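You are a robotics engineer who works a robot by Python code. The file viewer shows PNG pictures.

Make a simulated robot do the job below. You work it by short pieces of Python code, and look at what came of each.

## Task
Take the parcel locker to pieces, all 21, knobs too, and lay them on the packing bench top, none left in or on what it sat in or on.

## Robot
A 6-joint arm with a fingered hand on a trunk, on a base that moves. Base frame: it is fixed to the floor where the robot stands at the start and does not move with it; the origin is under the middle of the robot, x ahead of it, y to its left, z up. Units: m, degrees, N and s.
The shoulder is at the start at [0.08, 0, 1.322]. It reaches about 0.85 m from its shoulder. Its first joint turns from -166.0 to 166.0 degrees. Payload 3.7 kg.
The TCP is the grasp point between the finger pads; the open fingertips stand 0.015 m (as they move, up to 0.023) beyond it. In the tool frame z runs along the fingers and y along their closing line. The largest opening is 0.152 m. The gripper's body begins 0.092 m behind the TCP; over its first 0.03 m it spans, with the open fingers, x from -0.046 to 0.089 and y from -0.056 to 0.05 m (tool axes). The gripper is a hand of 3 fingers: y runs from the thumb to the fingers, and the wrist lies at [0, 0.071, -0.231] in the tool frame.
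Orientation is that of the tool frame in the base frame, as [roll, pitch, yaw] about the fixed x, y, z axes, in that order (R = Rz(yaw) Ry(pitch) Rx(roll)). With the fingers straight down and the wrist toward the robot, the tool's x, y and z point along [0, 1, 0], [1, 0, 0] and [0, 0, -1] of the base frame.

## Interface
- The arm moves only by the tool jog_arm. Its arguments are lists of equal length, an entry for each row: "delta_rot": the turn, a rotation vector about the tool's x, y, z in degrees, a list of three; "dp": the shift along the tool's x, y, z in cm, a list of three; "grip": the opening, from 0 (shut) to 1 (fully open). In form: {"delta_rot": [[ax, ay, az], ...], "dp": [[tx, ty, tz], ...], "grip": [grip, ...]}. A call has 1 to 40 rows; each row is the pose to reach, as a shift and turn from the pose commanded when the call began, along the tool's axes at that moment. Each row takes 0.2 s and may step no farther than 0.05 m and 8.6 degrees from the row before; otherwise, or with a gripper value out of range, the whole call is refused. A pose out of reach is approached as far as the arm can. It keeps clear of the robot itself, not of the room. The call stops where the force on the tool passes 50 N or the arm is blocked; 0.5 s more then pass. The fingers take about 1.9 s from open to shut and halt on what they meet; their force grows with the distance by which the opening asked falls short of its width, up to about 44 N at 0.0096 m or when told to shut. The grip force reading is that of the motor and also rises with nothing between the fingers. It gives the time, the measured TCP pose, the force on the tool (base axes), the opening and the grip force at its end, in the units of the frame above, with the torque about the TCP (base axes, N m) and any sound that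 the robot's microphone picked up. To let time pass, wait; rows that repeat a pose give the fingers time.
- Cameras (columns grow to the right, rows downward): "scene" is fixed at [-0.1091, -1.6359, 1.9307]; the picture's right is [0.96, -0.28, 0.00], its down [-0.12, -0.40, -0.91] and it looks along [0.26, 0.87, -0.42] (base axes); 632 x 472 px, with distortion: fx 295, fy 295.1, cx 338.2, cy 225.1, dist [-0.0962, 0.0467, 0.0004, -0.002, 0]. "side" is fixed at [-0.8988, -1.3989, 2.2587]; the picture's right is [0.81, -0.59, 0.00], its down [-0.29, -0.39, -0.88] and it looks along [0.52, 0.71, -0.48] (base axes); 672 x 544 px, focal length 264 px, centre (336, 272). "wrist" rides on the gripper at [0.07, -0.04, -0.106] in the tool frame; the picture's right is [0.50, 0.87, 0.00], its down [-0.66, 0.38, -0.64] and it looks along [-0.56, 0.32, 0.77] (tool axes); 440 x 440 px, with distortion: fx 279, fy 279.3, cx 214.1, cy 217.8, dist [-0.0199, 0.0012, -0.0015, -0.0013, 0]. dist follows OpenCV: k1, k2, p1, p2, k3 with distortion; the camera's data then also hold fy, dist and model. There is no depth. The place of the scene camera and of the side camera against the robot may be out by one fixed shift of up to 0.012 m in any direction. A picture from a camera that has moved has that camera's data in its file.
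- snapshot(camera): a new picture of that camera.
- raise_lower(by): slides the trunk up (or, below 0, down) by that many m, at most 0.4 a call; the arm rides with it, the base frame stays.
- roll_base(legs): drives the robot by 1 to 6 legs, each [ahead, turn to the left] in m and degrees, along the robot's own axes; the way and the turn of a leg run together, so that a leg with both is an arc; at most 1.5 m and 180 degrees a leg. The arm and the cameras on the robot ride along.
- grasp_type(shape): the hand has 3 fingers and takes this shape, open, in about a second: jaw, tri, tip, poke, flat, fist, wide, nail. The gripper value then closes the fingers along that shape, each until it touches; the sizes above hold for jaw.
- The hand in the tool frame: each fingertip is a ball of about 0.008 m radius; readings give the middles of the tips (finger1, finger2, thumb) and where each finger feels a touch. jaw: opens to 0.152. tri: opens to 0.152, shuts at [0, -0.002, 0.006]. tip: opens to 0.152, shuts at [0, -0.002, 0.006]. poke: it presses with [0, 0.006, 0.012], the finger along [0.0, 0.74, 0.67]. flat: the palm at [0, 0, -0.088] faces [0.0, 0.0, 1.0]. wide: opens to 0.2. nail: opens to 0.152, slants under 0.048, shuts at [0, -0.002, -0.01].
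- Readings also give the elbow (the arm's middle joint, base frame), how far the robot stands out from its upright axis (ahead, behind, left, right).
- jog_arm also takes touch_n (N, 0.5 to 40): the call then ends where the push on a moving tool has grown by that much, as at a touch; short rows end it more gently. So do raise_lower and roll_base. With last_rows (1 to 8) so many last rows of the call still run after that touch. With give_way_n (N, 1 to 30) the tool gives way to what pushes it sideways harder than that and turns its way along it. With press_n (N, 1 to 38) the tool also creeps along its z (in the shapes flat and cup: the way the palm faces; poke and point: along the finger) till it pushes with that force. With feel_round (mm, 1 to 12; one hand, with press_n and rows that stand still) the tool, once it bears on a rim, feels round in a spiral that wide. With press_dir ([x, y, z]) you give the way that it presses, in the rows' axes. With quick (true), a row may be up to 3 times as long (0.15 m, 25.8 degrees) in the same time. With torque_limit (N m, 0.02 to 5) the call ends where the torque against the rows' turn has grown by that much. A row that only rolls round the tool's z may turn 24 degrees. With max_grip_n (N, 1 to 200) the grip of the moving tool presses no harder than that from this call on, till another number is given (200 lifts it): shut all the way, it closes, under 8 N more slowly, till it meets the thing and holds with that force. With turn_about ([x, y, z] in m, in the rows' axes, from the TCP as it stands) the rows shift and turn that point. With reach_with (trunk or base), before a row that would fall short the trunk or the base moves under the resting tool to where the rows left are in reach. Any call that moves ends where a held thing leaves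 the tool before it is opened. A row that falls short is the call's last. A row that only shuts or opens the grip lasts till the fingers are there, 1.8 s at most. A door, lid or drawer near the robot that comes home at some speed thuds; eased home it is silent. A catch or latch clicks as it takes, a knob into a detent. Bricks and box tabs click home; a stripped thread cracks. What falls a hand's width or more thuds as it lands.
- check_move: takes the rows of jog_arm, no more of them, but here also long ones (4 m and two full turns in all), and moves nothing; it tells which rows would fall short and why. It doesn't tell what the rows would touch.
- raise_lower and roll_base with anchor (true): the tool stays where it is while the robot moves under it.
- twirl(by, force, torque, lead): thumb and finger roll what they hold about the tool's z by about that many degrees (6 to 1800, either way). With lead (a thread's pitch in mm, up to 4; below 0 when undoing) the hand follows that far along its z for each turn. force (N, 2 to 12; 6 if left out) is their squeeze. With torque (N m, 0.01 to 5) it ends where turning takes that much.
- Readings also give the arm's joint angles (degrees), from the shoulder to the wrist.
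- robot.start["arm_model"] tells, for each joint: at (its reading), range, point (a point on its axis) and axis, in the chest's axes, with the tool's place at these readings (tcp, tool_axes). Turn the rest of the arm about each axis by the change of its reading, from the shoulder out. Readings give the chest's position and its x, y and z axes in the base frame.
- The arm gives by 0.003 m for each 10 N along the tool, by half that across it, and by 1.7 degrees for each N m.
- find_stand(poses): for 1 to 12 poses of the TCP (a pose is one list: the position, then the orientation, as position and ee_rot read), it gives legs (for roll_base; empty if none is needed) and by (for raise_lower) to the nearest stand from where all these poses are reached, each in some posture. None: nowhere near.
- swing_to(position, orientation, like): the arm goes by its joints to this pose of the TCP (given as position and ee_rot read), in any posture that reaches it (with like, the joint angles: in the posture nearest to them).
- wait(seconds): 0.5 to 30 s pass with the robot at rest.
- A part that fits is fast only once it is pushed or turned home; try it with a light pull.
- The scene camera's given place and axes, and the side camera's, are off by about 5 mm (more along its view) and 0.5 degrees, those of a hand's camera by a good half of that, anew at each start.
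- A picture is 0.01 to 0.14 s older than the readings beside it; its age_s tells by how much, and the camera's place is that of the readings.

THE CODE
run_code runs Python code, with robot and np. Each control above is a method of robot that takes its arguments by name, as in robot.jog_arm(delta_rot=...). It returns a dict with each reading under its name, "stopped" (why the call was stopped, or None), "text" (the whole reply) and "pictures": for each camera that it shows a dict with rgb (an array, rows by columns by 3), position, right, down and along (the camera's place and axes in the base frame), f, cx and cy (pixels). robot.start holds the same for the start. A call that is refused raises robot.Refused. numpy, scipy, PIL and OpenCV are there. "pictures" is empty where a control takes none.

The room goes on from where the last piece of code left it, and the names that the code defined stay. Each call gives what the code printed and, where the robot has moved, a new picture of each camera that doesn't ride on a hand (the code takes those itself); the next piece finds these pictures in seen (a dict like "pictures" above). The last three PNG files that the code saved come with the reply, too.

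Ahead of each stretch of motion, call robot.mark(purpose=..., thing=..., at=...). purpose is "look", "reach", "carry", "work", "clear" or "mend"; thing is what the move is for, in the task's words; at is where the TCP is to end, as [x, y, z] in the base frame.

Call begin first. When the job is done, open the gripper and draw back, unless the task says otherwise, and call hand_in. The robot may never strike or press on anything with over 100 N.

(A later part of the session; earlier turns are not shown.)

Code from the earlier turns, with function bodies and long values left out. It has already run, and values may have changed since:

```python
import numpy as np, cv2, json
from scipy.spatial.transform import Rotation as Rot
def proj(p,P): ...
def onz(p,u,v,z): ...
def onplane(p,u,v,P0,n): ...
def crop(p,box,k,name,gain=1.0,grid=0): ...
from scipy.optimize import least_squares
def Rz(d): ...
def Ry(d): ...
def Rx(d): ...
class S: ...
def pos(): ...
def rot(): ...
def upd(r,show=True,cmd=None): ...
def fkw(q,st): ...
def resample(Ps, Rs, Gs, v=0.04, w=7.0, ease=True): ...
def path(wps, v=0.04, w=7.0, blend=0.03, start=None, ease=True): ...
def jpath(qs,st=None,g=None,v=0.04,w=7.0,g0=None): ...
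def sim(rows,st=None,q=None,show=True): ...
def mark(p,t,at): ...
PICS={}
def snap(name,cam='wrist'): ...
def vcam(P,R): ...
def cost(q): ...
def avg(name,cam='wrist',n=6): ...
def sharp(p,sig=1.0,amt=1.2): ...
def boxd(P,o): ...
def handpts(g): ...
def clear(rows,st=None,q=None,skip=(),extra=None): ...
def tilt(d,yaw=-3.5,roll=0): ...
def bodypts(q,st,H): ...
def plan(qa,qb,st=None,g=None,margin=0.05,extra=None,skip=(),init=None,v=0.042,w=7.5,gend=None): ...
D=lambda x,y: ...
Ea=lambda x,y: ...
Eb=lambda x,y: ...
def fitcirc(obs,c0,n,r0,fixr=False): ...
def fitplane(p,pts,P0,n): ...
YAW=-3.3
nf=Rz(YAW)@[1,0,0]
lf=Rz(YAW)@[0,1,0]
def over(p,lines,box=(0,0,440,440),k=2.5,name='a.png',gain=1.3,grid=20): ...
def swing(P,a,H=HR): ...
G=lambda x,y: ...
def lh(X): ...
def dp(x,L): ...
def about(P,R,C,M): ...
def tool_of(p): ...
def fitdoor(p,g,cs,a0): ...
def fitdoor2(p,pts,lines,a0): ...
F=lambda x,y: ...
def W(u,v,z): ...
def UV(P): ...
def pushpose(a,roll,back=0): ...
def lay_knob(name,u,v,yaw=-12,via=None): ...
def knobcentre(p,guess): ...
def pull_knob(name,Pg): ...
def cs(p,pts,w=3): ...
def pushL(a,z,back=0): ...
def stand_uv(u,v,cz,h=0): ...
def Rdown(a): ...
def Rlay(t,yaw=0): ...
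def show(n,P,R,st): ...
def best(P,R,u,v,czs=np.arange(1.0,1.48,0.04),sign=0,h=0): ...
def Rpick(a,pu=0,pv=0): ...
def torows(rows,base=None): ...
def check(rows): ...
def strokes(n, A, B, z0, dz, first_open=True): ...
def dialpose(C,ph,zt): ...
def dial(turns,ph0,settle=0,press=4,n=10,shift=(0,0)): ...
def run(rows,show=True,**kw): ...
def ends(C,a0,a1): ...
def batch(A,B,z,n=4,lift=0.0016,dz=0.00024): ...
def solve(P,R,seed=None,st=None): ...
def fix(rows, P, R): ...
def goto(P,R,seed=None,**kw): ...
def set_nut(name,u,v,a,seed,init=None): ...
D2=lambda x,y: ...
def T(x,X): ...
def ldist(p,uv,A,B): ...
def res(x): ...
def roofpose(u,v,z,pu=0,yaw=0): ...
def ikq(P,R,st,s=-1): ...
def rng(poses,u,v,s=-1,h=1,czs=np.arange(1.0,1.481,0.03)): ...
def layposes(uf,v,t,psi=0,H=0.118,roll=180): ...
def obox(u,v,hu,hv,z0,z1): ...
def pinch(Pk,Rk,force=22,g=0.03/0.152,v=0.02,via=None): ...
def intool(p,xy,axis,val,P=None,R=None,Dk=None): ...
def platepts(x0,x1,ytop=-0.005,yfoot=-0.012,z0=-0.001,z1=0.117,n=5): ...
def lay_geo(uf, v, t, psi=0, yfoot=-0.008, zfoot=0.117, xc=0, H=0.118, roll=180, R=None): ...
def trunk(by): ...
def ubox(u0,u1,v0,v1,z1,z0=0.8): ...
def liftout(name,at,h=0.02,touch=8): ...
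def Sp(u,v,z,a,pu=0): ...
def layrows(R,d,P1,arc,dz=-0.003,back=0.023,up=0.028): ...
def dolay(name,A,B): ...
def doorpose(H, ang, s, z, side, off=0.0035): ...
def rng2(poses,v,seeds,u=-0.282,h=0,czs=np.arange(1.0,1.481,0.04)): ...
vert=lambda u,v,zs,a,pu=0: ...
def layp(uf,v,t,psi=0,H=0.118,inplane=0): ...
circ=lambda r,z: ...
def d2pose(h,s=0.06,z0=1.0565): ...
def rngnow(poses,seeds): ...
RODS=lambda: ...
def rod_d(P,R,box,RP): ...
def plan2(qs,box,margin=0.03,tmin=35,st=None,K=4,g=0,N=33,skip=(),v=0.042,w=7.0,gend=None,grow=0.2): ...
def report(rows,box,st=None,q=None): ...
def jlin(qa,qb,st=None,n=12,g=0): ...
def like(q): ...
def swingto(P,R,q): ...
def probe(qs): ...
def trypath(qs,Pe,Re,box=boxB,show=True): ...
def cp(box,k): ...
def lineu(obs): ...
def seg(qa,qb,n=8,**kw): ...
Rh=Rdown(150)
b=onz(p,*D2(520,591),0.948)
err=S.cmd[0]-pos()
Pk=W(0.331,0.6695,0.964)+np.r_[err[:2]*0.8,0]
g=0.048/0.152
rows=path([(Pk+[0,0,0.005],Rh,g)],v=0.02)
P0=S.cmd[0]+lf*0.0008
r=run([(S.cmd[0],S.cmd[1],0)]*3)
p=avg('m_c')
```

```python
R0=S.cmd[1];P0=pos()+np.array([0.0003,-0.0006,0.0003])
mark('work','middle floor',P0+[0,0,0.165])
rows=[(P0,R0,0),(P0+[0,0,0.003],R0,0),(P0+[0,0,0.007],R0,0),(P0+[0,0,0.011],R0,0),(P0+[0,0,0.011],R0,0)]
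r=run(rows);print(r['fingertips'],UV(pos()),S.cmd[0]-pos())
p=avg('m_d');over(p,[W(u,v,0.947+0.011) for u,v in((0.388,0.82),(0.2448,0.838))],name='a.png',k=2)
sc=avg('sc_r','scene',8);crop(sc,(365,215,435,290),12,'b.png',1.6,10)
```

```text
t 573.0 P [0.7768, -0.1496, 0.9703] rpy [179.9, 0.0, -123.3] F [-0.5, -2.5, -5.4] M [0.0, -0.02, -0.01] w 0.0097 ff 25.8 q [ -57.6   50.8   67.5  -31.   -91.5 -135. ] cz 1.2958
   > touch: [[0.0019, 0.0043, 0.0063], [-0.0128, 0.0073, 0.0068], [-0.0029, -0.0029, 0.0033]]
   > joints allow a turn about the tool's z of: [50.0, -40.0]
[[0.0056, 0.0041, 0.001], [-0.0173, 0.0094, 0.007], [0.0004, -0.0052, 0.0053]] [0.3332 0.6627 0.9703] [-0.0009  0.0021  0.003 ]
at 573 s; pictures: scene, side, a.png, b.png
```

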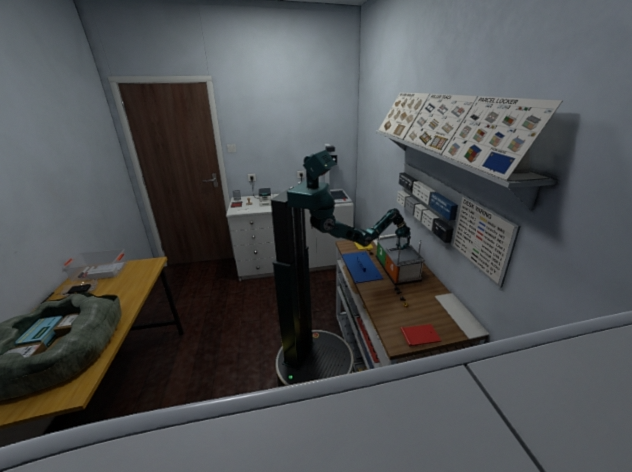

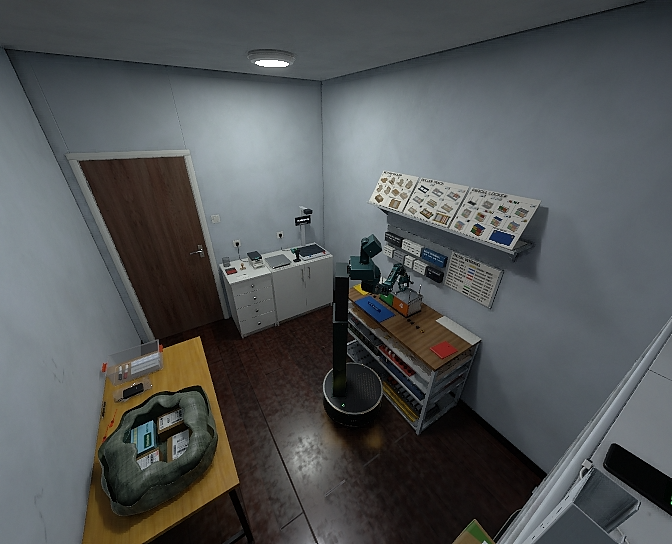

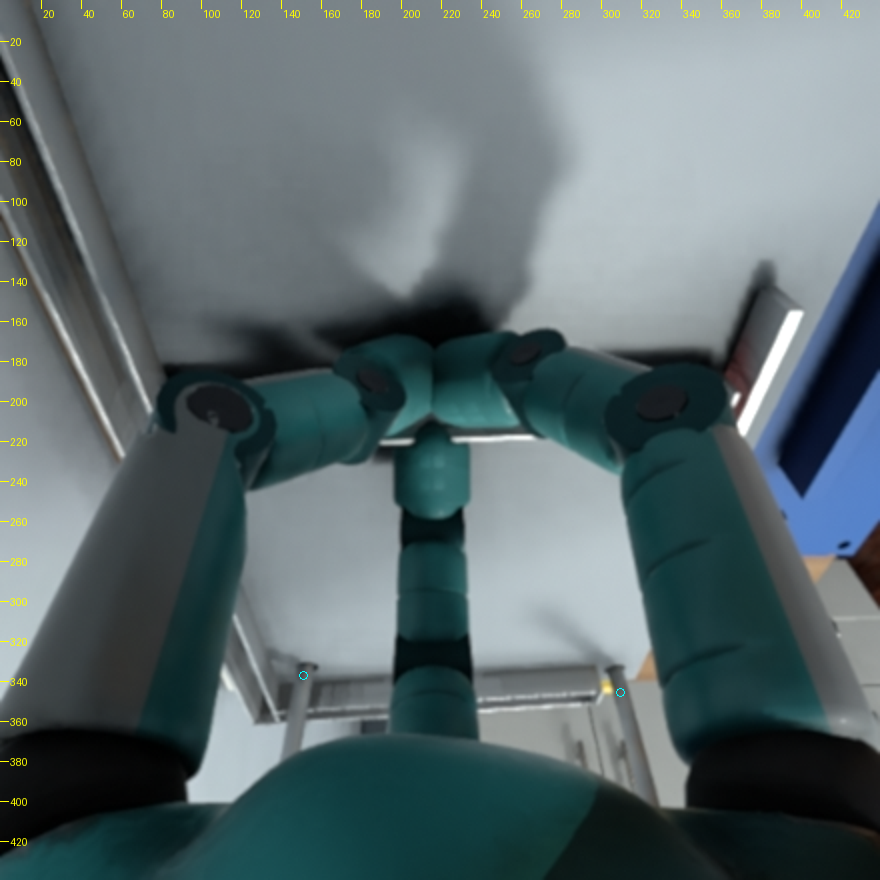

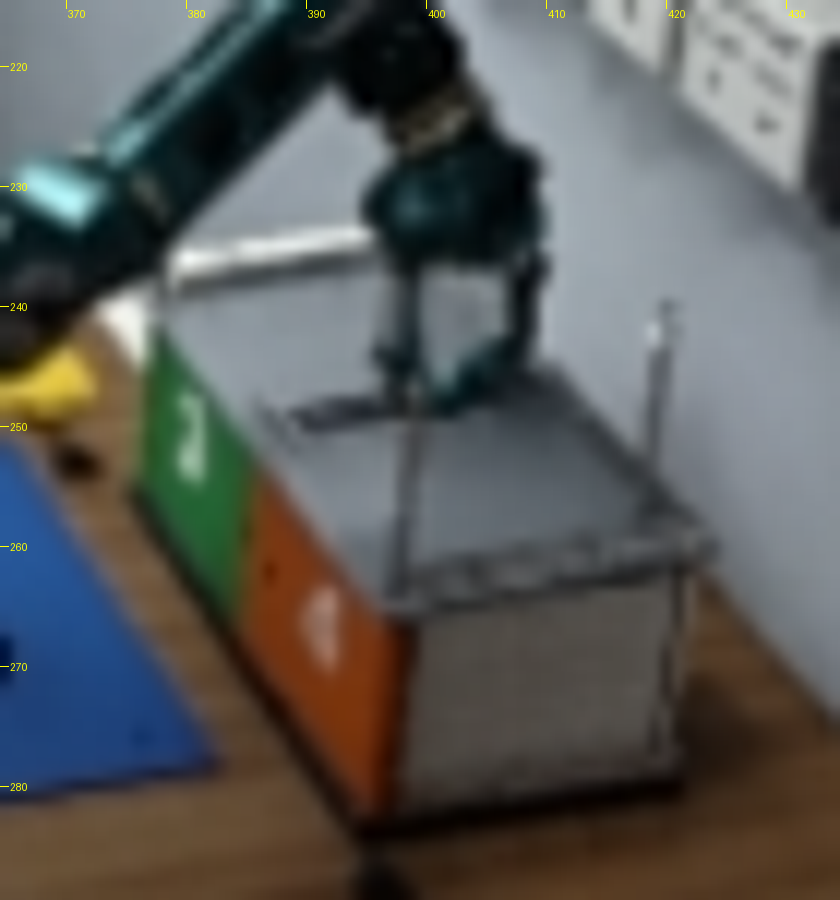

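```python
pa=PICS['m_a'];ZM=0.9468;C0=W(0.331,0.671,ZM)
Mpts=[onz(pa,*D2(305,577),ZM),onz(pa,*D2(590,599),ZM)]
stop=onz(pa,*D2(721,219),0.962)
Lrear=[onz(pa,*D2(86,2),0.959),onz(pa,*D2(180,322),0.959)];Lfront=[onz(pa,*D2(838,2),ZM),onz(pa,*D2(650,518),ZM)]
Lrail=[onz(pa,*D2(360,335),0.959),onz(pa,*D2(500,335),0.959)]
print([np.round(UV(x),4) for x in Mpts+[stop]+Lrear+Lfront])
def fitM(p,pts,lines,x0=None):
    def res(x):
        e=[]
        for X,uv in pts:e+=list(proj(p,T(x,X))[0]-D2(*uv))
        for L,uvs in lines:
            A,B=T(x,L);e+=[ldist(p,D2(*uv),A,B) for uv in uvs]
        return np.array(e)
    f=least_squares(res,np.zeros(6) if x0 is None else x0);x=f.x
    print('shift uv',np.round([x[:3]@nf,x[:3]@lf,x[2]],4),'rot about u,v,z',np.degrees([x[3:]@nf,x[3:]@lf,x[5]]).round(1),f.fun.round(1));return x
xm=fitM(PICS['m_d'],[(Mpts[0],(307,666)),(Mpts[1],(615,669)),(stop,(796,313))],[(Lrear,((33,2),(150,425))),(Lfront,((878,203),(642,662))),(Lrail,((395,441),(510,437)))])
print(np.round([UV(X) for X in T(xm,[W(u,v,ZM) for u,v in((0.235,0.492),(0.421,0.492),(0.421,0.849),(0.235,0.849))])],4))
```

```text
[array([0.3877, 0.817 , 0.9468]), array([0.246 , 0.8359, 0.9468]), array([0.2515, 0.641 , 0.962 ]), array([0.4007, 0.5963, 0.959 ]), array([0.4022, 0.6727, 0.959 ]), array([0.2325, 0.5963, 0.9468]), array([0.2314, 0.7744, 0.9468])]
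shift uv [-0.0024  0.0015  0.0046] rot about u,v,z [ 0.3 -3.8 -0.9] [-1.1  1.4 -2.3  0.5  1.   0.6 -3.4  5.6 -1.   0.7  0.6  0.6]
[[0.2299 0.4952 0.9439]
 [0.4155 0.4921 0.9564]
 [0.4213 0.849  0.9584]
 [0.2357 0.8521 0.946 ]]
at 573 s; pictures: none, as the robot has not moved
```

```python
R0=Rdown(150);Pc=S.cmd[0].copy()
Pk=W(0.3305,0.6758,0.9630)
mark('mend','middle floor',Pk)
g=0.076/0.152
Pd=np.r_[Pc[:2],0.9635]
rows=[(np.r_[Pc[:2],0.968],R0,0),(Pd,R0,0),(Pd,R0,0.04/0.152),(Pd*0.6+Pk*0.4+[0,0,0.001],R0,g),(Pd*0.6+Pk*0.4+[0,0,0.001],R0,g),(Pk,R0,g)]
r=run(rows);print(r['fingertips'],UV(pos()),S.cmd[0]-pos())
p=avg('m_e');over(p,[[W(0.259,v,0.9595),W(0.403,v,0.9595)] for v in(0.665,0.677)],name='a.png',k=2)
```

```text
t 575.2 P [0.7763, -0.1355, 0.9621] rpy [-180.0, 0.1, -123.3] F [-0.9, -0.7, -0.1] M [-0.02, 0.04, -0.01] w 0.0753 ff 0.0 q [ -58.8   50.9   65.4  -31.5  -90.3 -133. ] cz 1.2958
   > touch: [[0.0407, 0.0237, 0.0168], -, -]
   > joints allow a turn about the tool's z of: [50.0, -40.0]
[[0.0388, 0.0232, 0.0061], [-0.0396, 0.0222, 0.0057], [0.0001, -0.0463, 0.0061]] [0.3319 0.6767 0.9621] [-0.0014 -0.0008  0.0009]
at 575 s; pictures: scene, side, a.png
```

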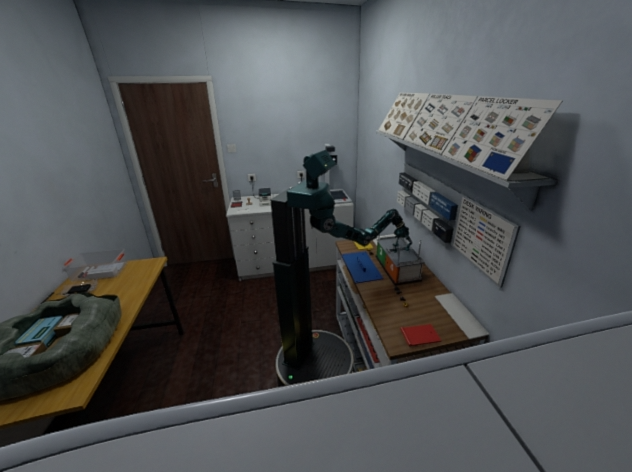

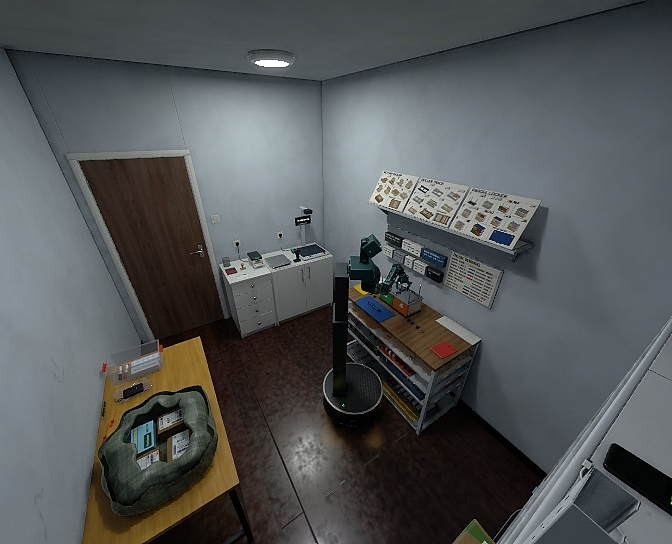

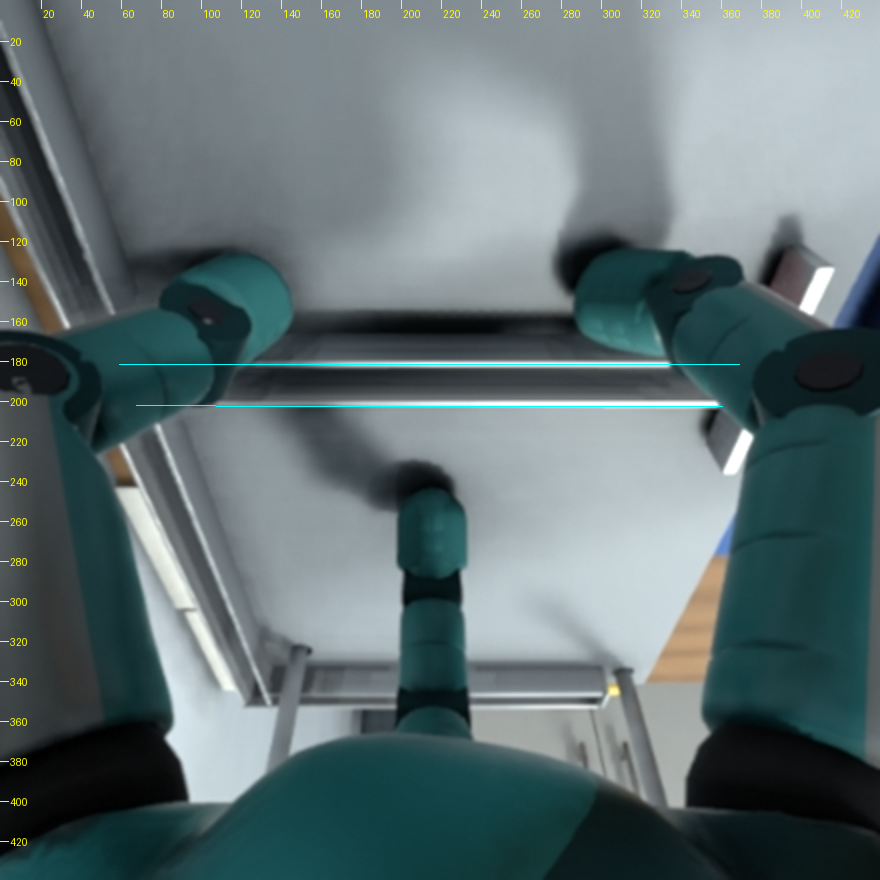

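```python
Pk=S.cmd[0]-lf*0.0022-nf*0.002+[0,0,0.002]
r=run([(Pk,R0,0.07/0.152)]+[(Pk,R0,0)]*2,max_grip_n=8);print(r['fingertips'],UV(pos()),S.cmd[0]-pos())
p=avg('m_f');crop(p,(90,110,350,300),4,'a.png',1.3,10)
```

```text
t 577.1 P [0.7736, -0.1417, 0.9638] rpy [-179.9, 0.2, -123.5] F [2.1, -4.0, 0.7] M [-0.05, -0.05, -0.1] w 0.0264 ff 0.0 q [ -58.5   50.4   67.   -31.6  -91.  -133.6] cz 1.296
   > mean force: [0.92, -2.63, 0.37]
   > touch: [-, -, [-0.0048, -0.0202, 0.0082]]
   > joints allow a turn about the tool's z of: [50.0, -40.0]
[[0.0266, 0.0145, 0.0057], [-0.0157, 0.0095, 0.0064], [0.0004, -0.0237, 0.0078]] [0.3296 0.6704 0.9638] [-0.0009  0.0033  0.0012]
at 577 s; pictures: scene, side, a.png
```

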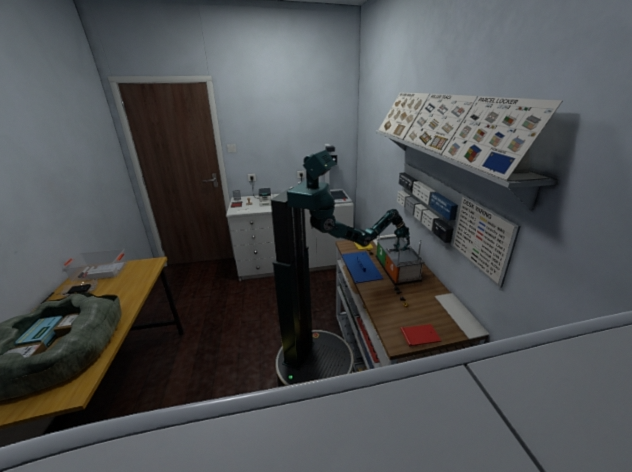

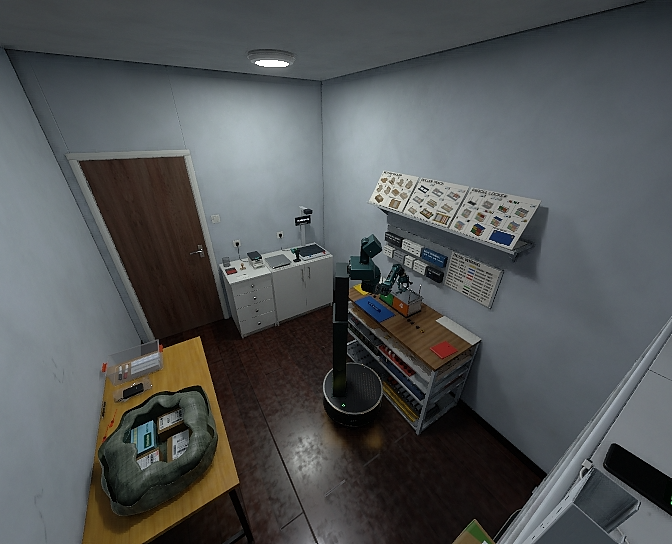

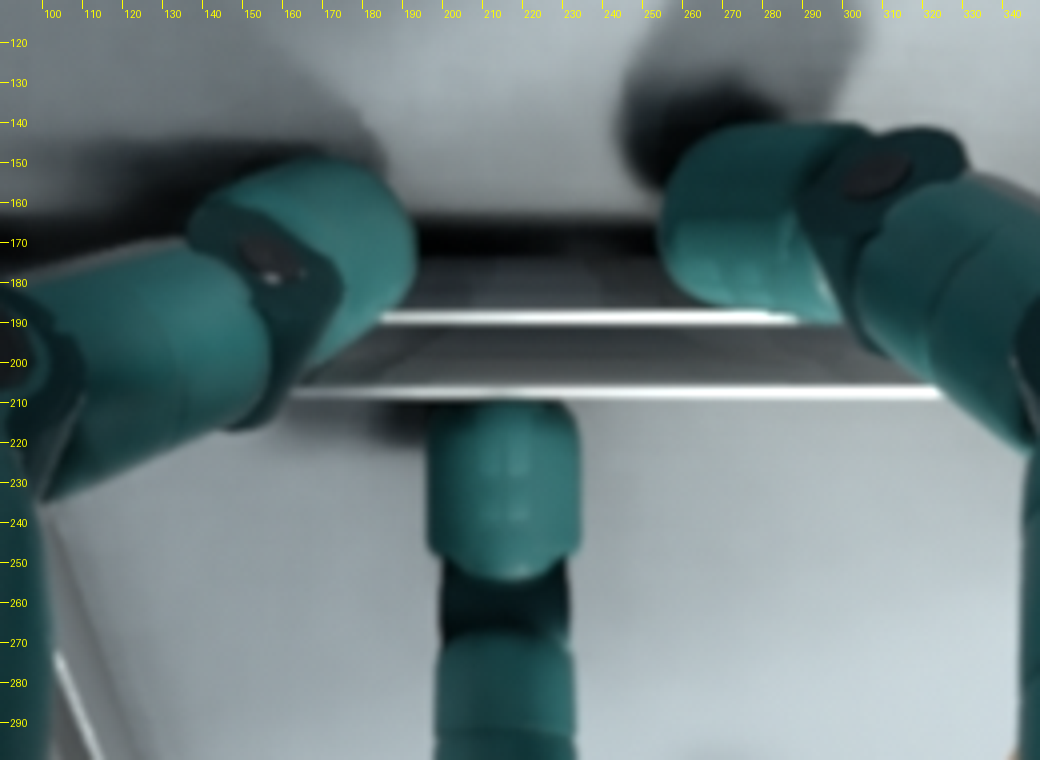

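```python
Pk=S.cmd[0]-[0,0,0.0012]
r=run([(Pk,R0,0)]*3);print(r['fingertips'],UV(pos()),S.cmd[0]-pos())
Pk=Pk-[0,0,0.0008]
r=run([(Pk,R0,0)]*3,max_grip_n=24);print(r['fingertips'],UV(pos()),S.cmd[0]-pos())
p=avg('m_g');crop(p,(90,110,350,300),4,'a.png',1.3,10)
```

```text
t 578.4 P [0.7746, -0.1438, 0.9648] rpy [-179.7, 0.1, -123.9] F [4.5, -6.9, 1.1] M [-0.04, -0.04, -0.2] w 0.0138 ff 7.7 q [ -58.4   50.3   67.1  -32.   -91.  -133.5] cz 1.2971
   > mean force: [4.15, -7.87, 1.86]
   > touch: [[0.0109, 0.0126, 0.0048], [-0.0079, 0.0051, 0.0071], [-0.0049, -0.0139, 0.0094]]
   > joints allow a turn about the tool's z of: [50.0, -40.0]
[[0.0175, 0.0098, 0.0032], [-0.0132, 0.0084, 0.007], [0.0004, -0.0165, 0.0094]] [0.3307 0.6683 0.9648] [-0.0019  0.0054 -0.001 ]
t 579.5 P [0.7754, -0.1449, 0.9628] rpy [-179.7, 0.0, -123.8] F [3.5, -9.7, 2.1] M [-0.05, 0.02, -0.11] w 0.0133 ff 24.1 q [ -58.3   50.4   66.9  -31.8  -90.9 -133.6] cz 1.2972
   > mean force: [4.49, -9.94, 1.33]
   > touch: [[0.0071, 0.0098, 0.0087], [-0.0095, 0.0064, 0.0063], [-0.0037, -0.0105, 0.0069]]
   > joints allow a turn about the tool's z of: [50.0, -40.0]
[[0.0134, 0.0065, 0.001], [-0.0138, 0.0083, 0.0068], [-0.0001, -0.0135, 0.007]] [0.3315 0.6673 0.9628] [-0.0027  0.0065  0.0002]
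at 579 s; pictures: scene, side, a.png
```

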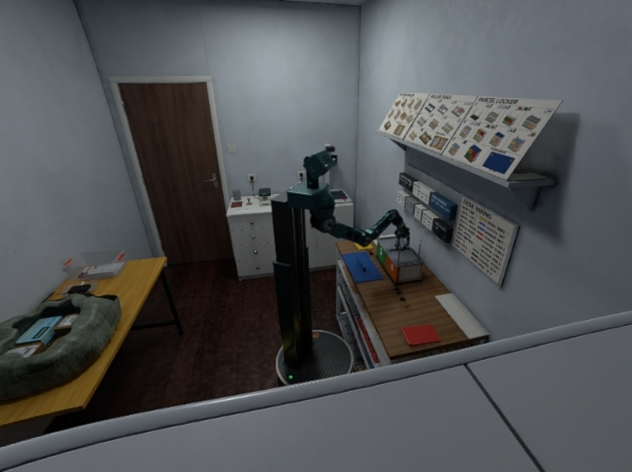

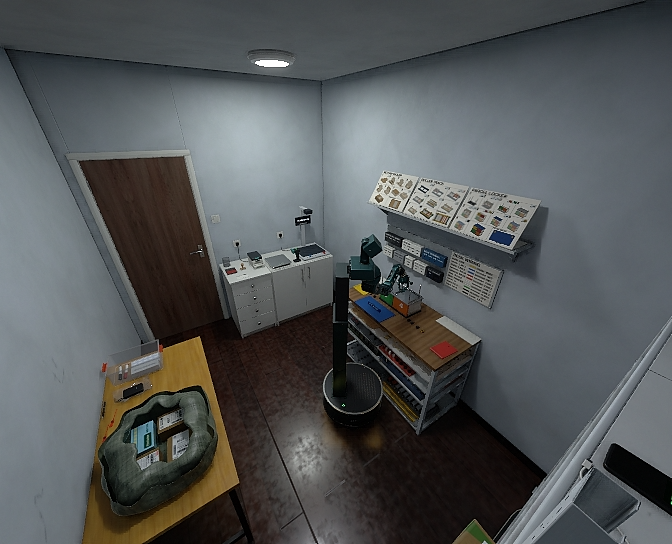

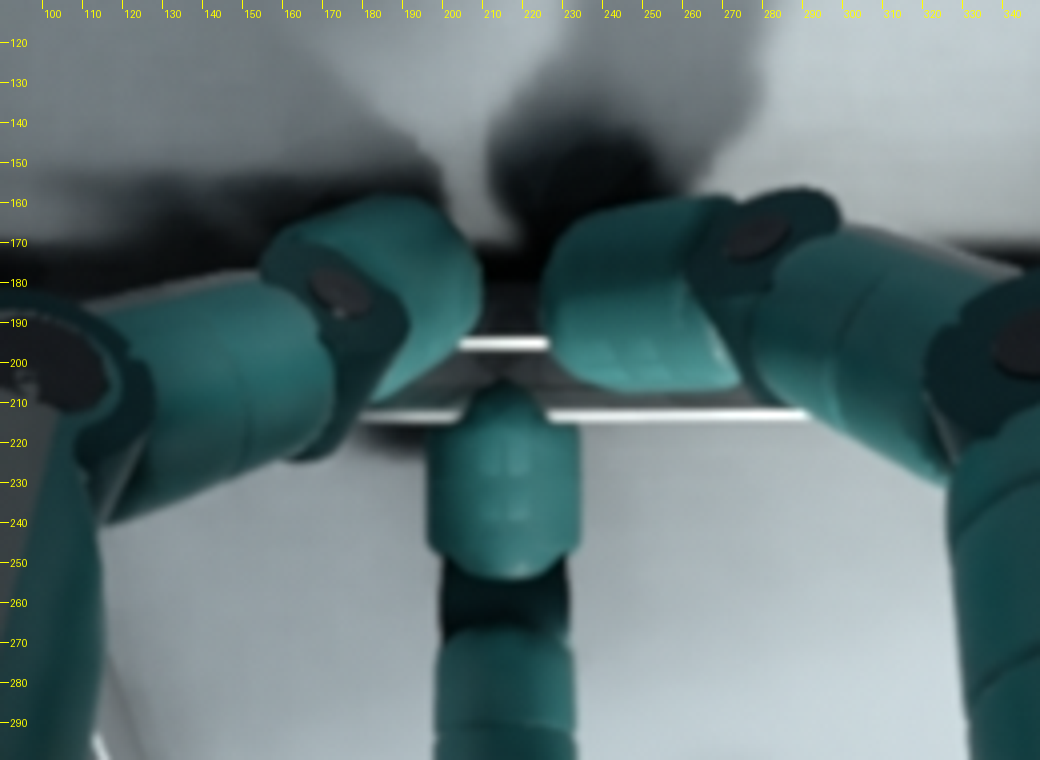

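```python
mark('work','middle floor',pos()+[0,0,0.165])
P0=pos()+np.array([0.0003,-0.0008,0.0012])
r=run([(P0,R0,0)]*3);print(r['fingertips'],UV(pos()),S.cmd[0]-pos())
F=np.array(r['mean force']);P0=P0+np.r_[np.clip(F[:2]*0.0006,-0.002,0.002),0]
r=run([(P0+[0,0,z],R0,0) for z in(0.001,0.005,0.010,0.015,0.015,0.015)]);print(r['fingertips'],UV(pos()),S.cmd[0]-pos())
p=avg('m_h');over(p,[W(u,v,0.947+0.014) for u,v in((0.3877,0.817),(0.246,0.8359))],name='a.png',k=2)
sc=avg('sc_r','scene',8);crop(sc,(365,215,435,290),12,'b.png',1.6,10)
```

```text
t 580.3 P [0.776, -0.1459, 0.9637] rpy [179.9, 0.1, -123.3] F [-0.9, -2.9, 0.0] M [0.08, 0.01, 0.0] w 0.0117 ff 24.3 q [ -57.7   50.5   66.7  -31.1  -90.6 -134.1] cz 1.2947
   > mean force: [-0.26, -3.41, 0.63]
   > touch: [[0.0052, 0.0075, 0.0081], [-0.0113, 0.0053, 0.0069], [-0.0042, -0.0072, 0.006]]
   > joints allow a turn about the tool's z of: [50.0, -40.0]
[[0.0096, 0.0061, 0.0002], [-0.0147, 0.009, 0.0069], [-0.0009, -0.0095, 0.0063]] [0.3322 0.6663 0.9637] [-0.0003  0.0002  0.0003]
t 581.6 P [0.7761, -0.1471, 0.9757] rpy [179.9, 0.2, -123.2] F [1.0, -2.7, -4.9] M [0.09, -0.01, -0.04] w 0.0114 ff 24.0 q [ -57.7   51.1   68.4  -31.   -92.4 -135.4] cz 1.2969
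   > mean force: [-0.39, -2.84, -4.69]
   > touch: [[0.0025, 0.007, 0.008], [-0.0118, 0.0065, 0.0083], [-0.0043, -0.0048, 0.0057]]
   > joints allow a turn about the tool's z of: [50.0, -40.0]
[[0.0082, 0.0048, -0.0006], [-0.0156, 0.0084, 0.0078], [0.0001, -0.0084, 0.0049]] [0.3324 0.6651 0.9757] [-0.0006 -0.0006  0.0033]
at 582 s; pictures: scene, side, a.png, b.png
```

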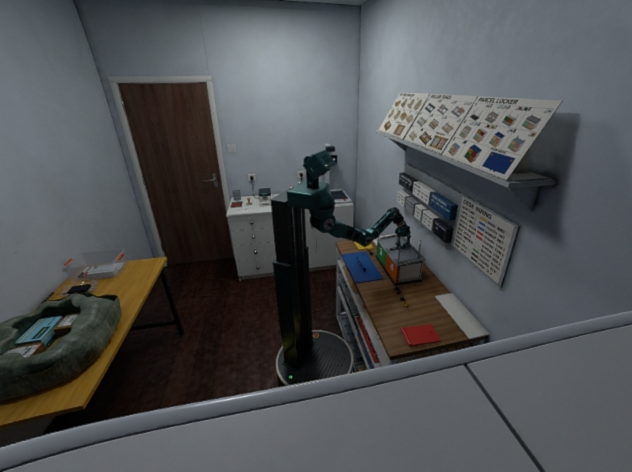

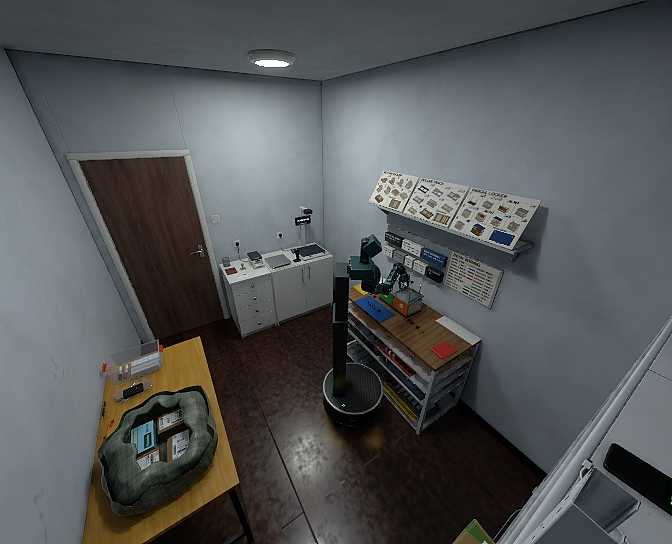

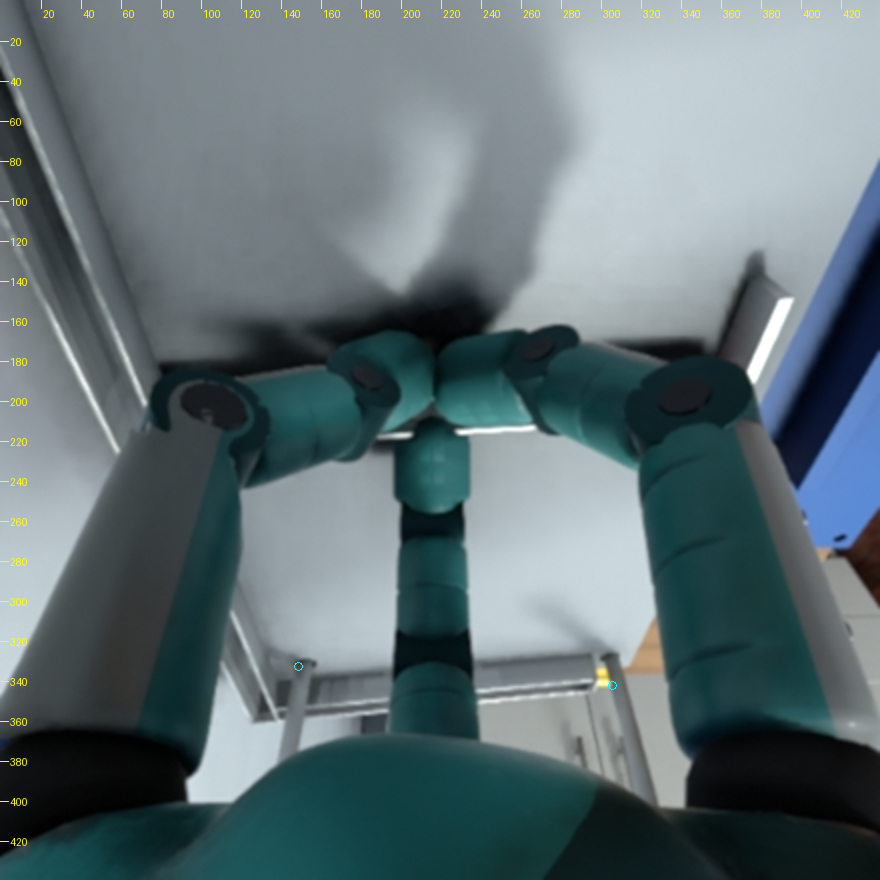

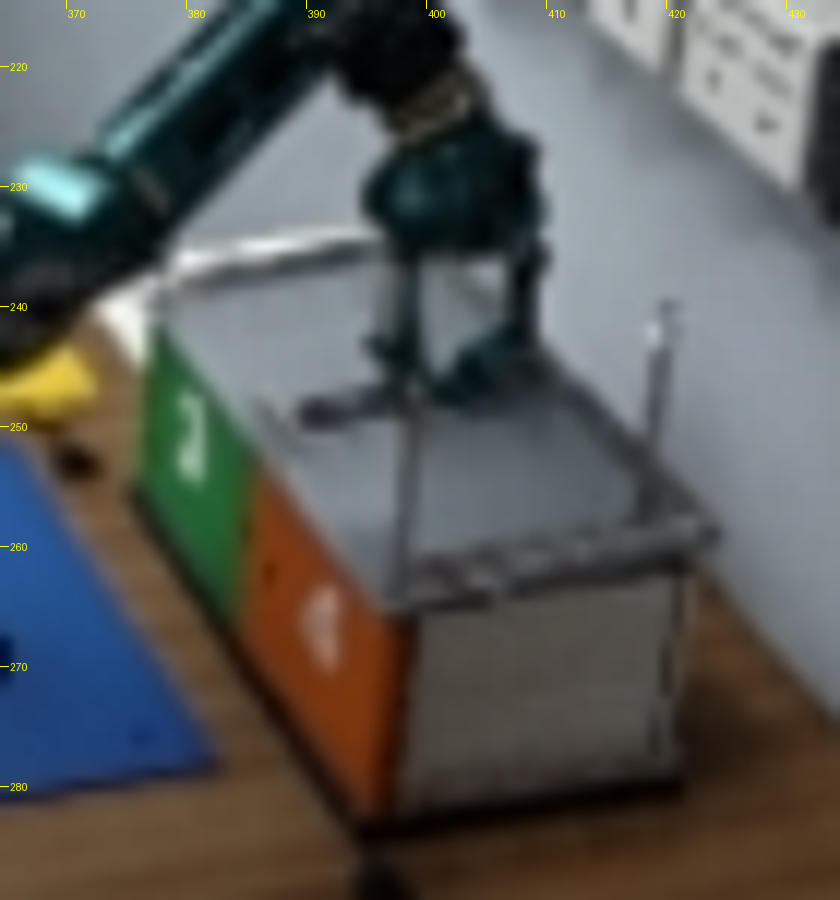

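```python
xm=fitM(PICS['m_h'],[(Mpts[0],(305,661)),(Mpts[1],(607,656)),(stop,(785,299))],[(Lrear,((22,2),(146,420))),(Lfront,((878,163),(632,660))),(Lrail,((395,437),(510,429)))])
P0,R0=S.cmd
Rv=lambda a:Rz(YAW)@Ry(a)@Rz(-YAW)
P1_=P0-lf*0.0032
rows=[(P1_,R0,0)]*2+[(P1_+[0,0,0.004*t],Rv(6*t)@R0,0) for t in(0.3,0.65,1,1,1)]
r=run(rows);print(r['fingertips'],UV(pos()),S.cmd[0]-pos())
p=avg('m_i');over(p,[W(u,v,0.947+0.016) for u,v in((0.3877,0.817),(0.246,0.8359))],name='a.png',k=2)
sc=avg('sc_r','scene',8);crop(sc,(365,215,435,290),12,'b.png',1.6,10)
```

```text
shift uv [-0.0033  0.0009  0.0085] rot about u,v,z [-0.4 -5.8 -0.7] [-1.1  1.8 -0.9  0.2  1.2  1.6 -3.2  4.9 -1.3 -0.1  1.5  0.8]
t 583.1 P [0.776, -0.1495, 0.9794] rpy [174.6, -2.9, -123.2] F [1.3, 2.3, -4.6] M [0.12, -0.04, -0.03] w 0.0114 ff 24.1 q [ -56.4   56.3   59.3  -28.2  -93.8 -136.3] cz 1.295
   > mean force: [1.67, 1.67, -4.59]
   > touch: [[0.0015, 0.0054, 0.0061], [-0.013, 0.0081, 0.0074], [-0.0035, -0.003, 0.0037]]
   > joints allow a turn about the tool's z of: [40.0, -40.0]
[[0.0064, 0.0042, -0.0012], [-0.0163, 0.01, 0.0082], [0.0008, -0.006, 0.0042]] [0.3324 0.6627 0.9794] [-0.0006 -0.0014  0.0036]
at 583 s; pictures: scene, side, a.png, b.png
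```

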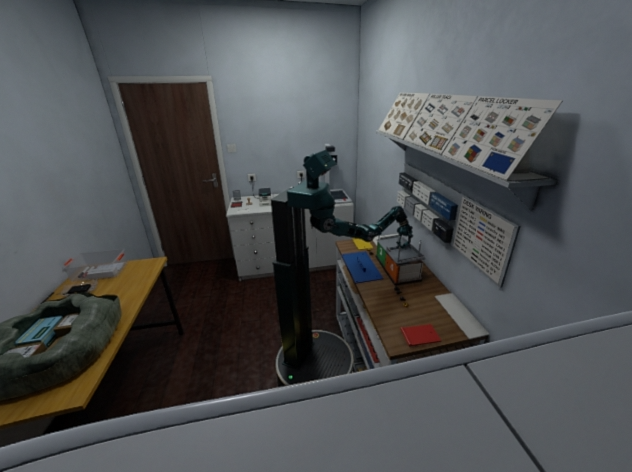

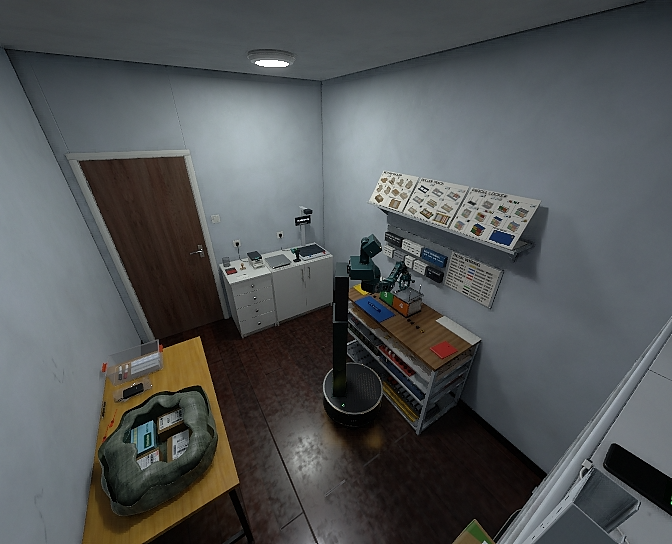

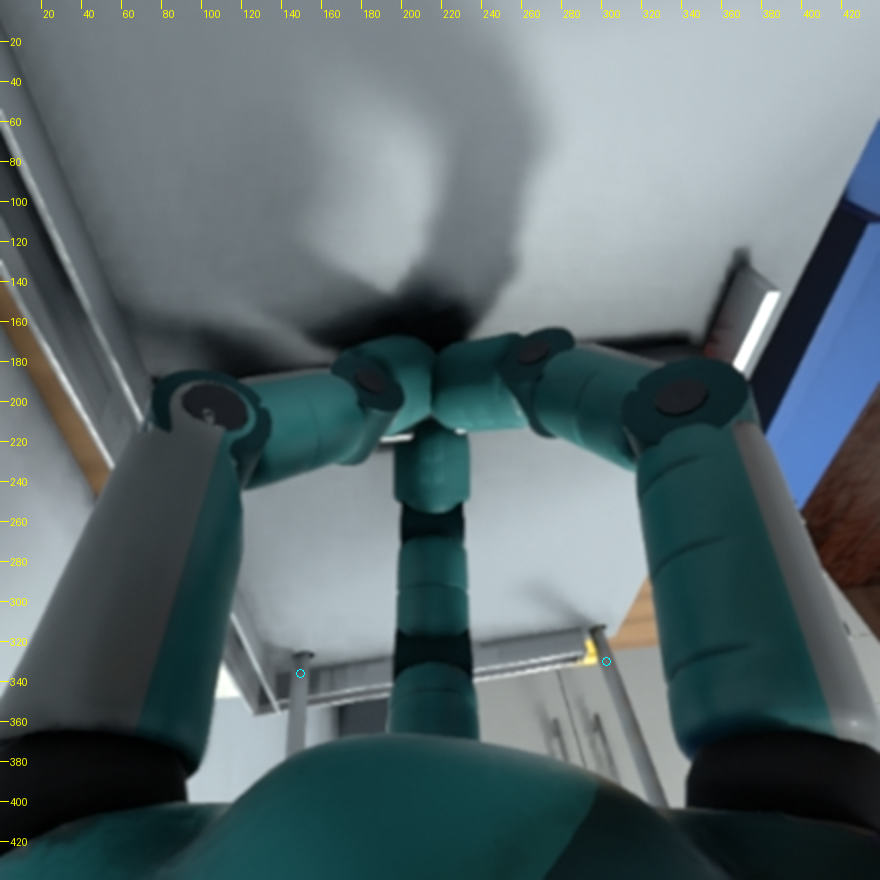

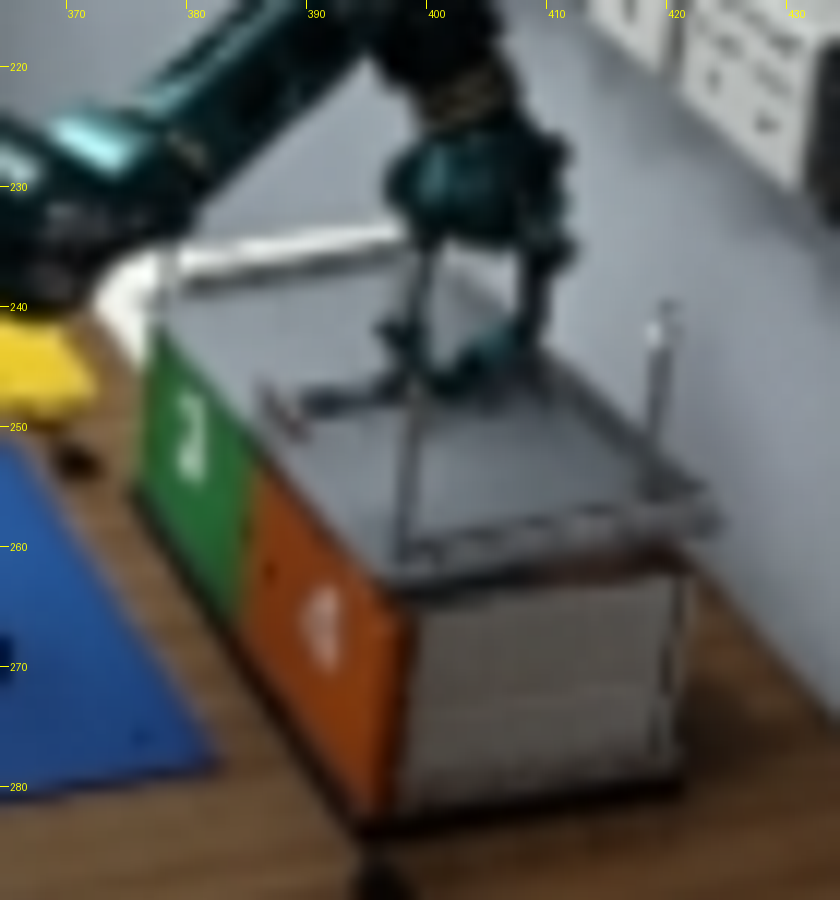

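```python
def corners(xm): return np.round([UV(X) for X in T(xm,[W(u,v,ZM) for u,v in((0.235,0.492),(0.421,0.492),(0.421,0.849),(0.235,0.849))])],4)
Lrear2=[onz(pa,*D2(86,2),0.959),onz(pa,*D2(180,322),0.959)]
xm=fitM(PICS['m_i'],[(Mpts[0],(303,655)),(Mpts[1],(598,629)),(stop,(772,294))],[(Lrear2,((1,112),(143,420))),(Lfront,((878,120),(622,608))),(Lrail,((395,439),(462,432)))]);print(corners(xm))
def holez(p,xy,uv):
    return UV(onplane(p,*D2(*xy),W(0,uv[1],0),lf)).round(4)
for n,a,b in(('m_a',(305,577),(590,599)),('m_e',(300,650),(625,672)),('m_h',(305,661),(607,656)),('m_i',(303,655),(598,629))):print(n,holez(PICS[n],a,(0.3877,0.817)),holez(PICS[n],b,(0.246,0.8359)))
crop(PICS['m_i'],(120,290,330,380),5,'a.png',1.3,10);crop(PICS['m_i'],(0,0,120,260),4,'b.png',1.3,10)
```

```text
shift uv [-0.0004  0.0002  0.0141] rot about u,v,z [-4.  -3.5  0.1] [-0.  -0.2 -1.6 -1.6  0.9  0.9  0.7 -1.2 -1.3  2.9  0.   0.3]
[[0.2347 0.4923 0.9673]
 [0.4204 0.493  0.9787]
 [0.4204 0.8492 0.9541]
 [0.2348 0.8484 0.9427]]
m_a [0.3877 0.817  0.9468] [0.246  0.8359 0.9468]
m_e [0.3863 0.817  0.9463] [0.2432 0.8359 0.9467]
m_h [0.3852 0.817  0.9586] [0.2449 0.8359 0.9464]
m_i [0.3871 0.817  0.9545] [0.2445 0.8359 0.9458]
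at 583 s; pictures: a.png, b.png
```

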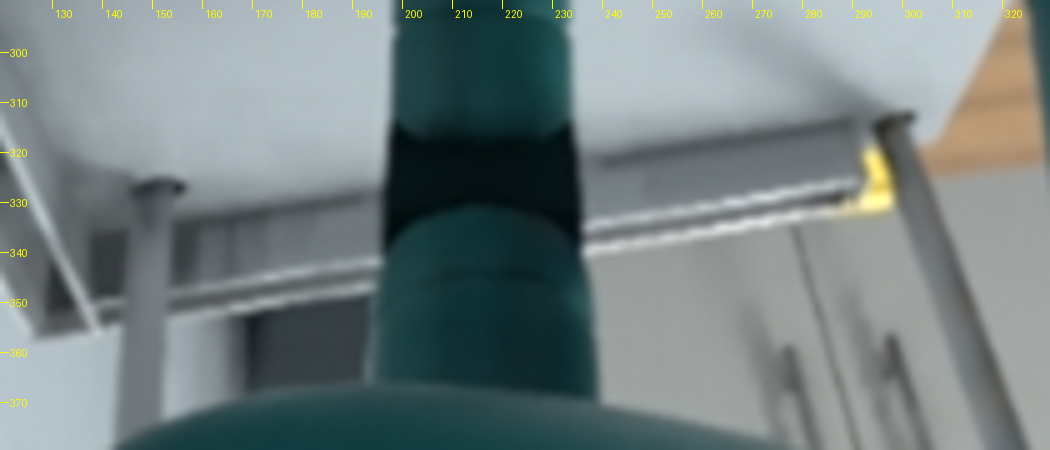

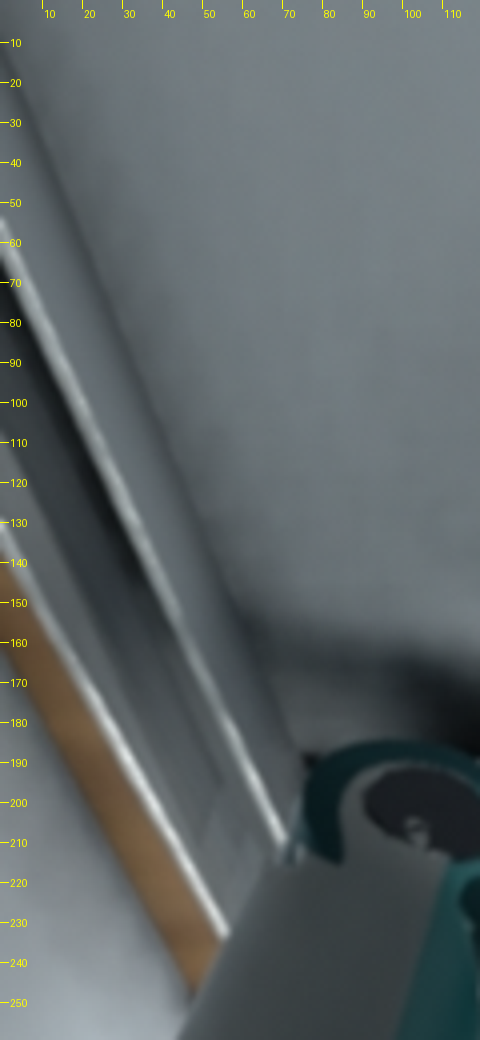

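```python
P0,R0=S.cmd;Cm=C0+xm[:3]-[0,0,0.003]+(S.cmd[0]-pos())
def lev(t,au,av,dp):
    M=Rot.from_rotvec(np.radians(nf*au+lf*av)*t).as_matrix();P,R=about(P0,R0,Cm,M);return (P+np.array(dp)*t,R,0)
rows=[lev(t,4,3,(0.001,0.001,0.008)) for t in(0.3,0.65,1,1,1)]
r=run(rows);print(r['fingertips'],UV(pos()),S.cmd[0]-pos())
p=avg('m_j');over(p,[W(u,v,0.969) for u,v in((0.3877,0.817),(0.246,0.8359))],name='a.png',k=2)
sc=avg('sc_r','scene',8);crop(sc,(365,215,435,290),12,'b.png',1.6,10)
```

```text
t 584.2 P [0.7779, -0.1493, 0.9856] rpy [170.4, -1.3, -123.1] F [-1.3, 2.4, -4.4] M [-0.05, -0.04, -0.08] w 0.0119 ff 24.3 q [ -54.4   58.7   56.   -23.6  -94.5 -136.4] cz 1.2964
   > mean force: [-0.73, 3.13, -4.97]
   > touch: [-, [-0.0134, 0.0079, 0.0079], [-0.003, -0.0034, 0.0056]]
   > joints allow a turn about the tool's z of: [30.0, -40.0]
[[0.0062, 0.0043, -0.002], [-0.0174, 0.0099, 0.0091], [0.0008, -0.006, 0.0042]] [0.3343 0.663  0.9856] [-0.0005 -0.0021  0.0046]
at 584 s; pictures: scene, side, a.png, b.png
```

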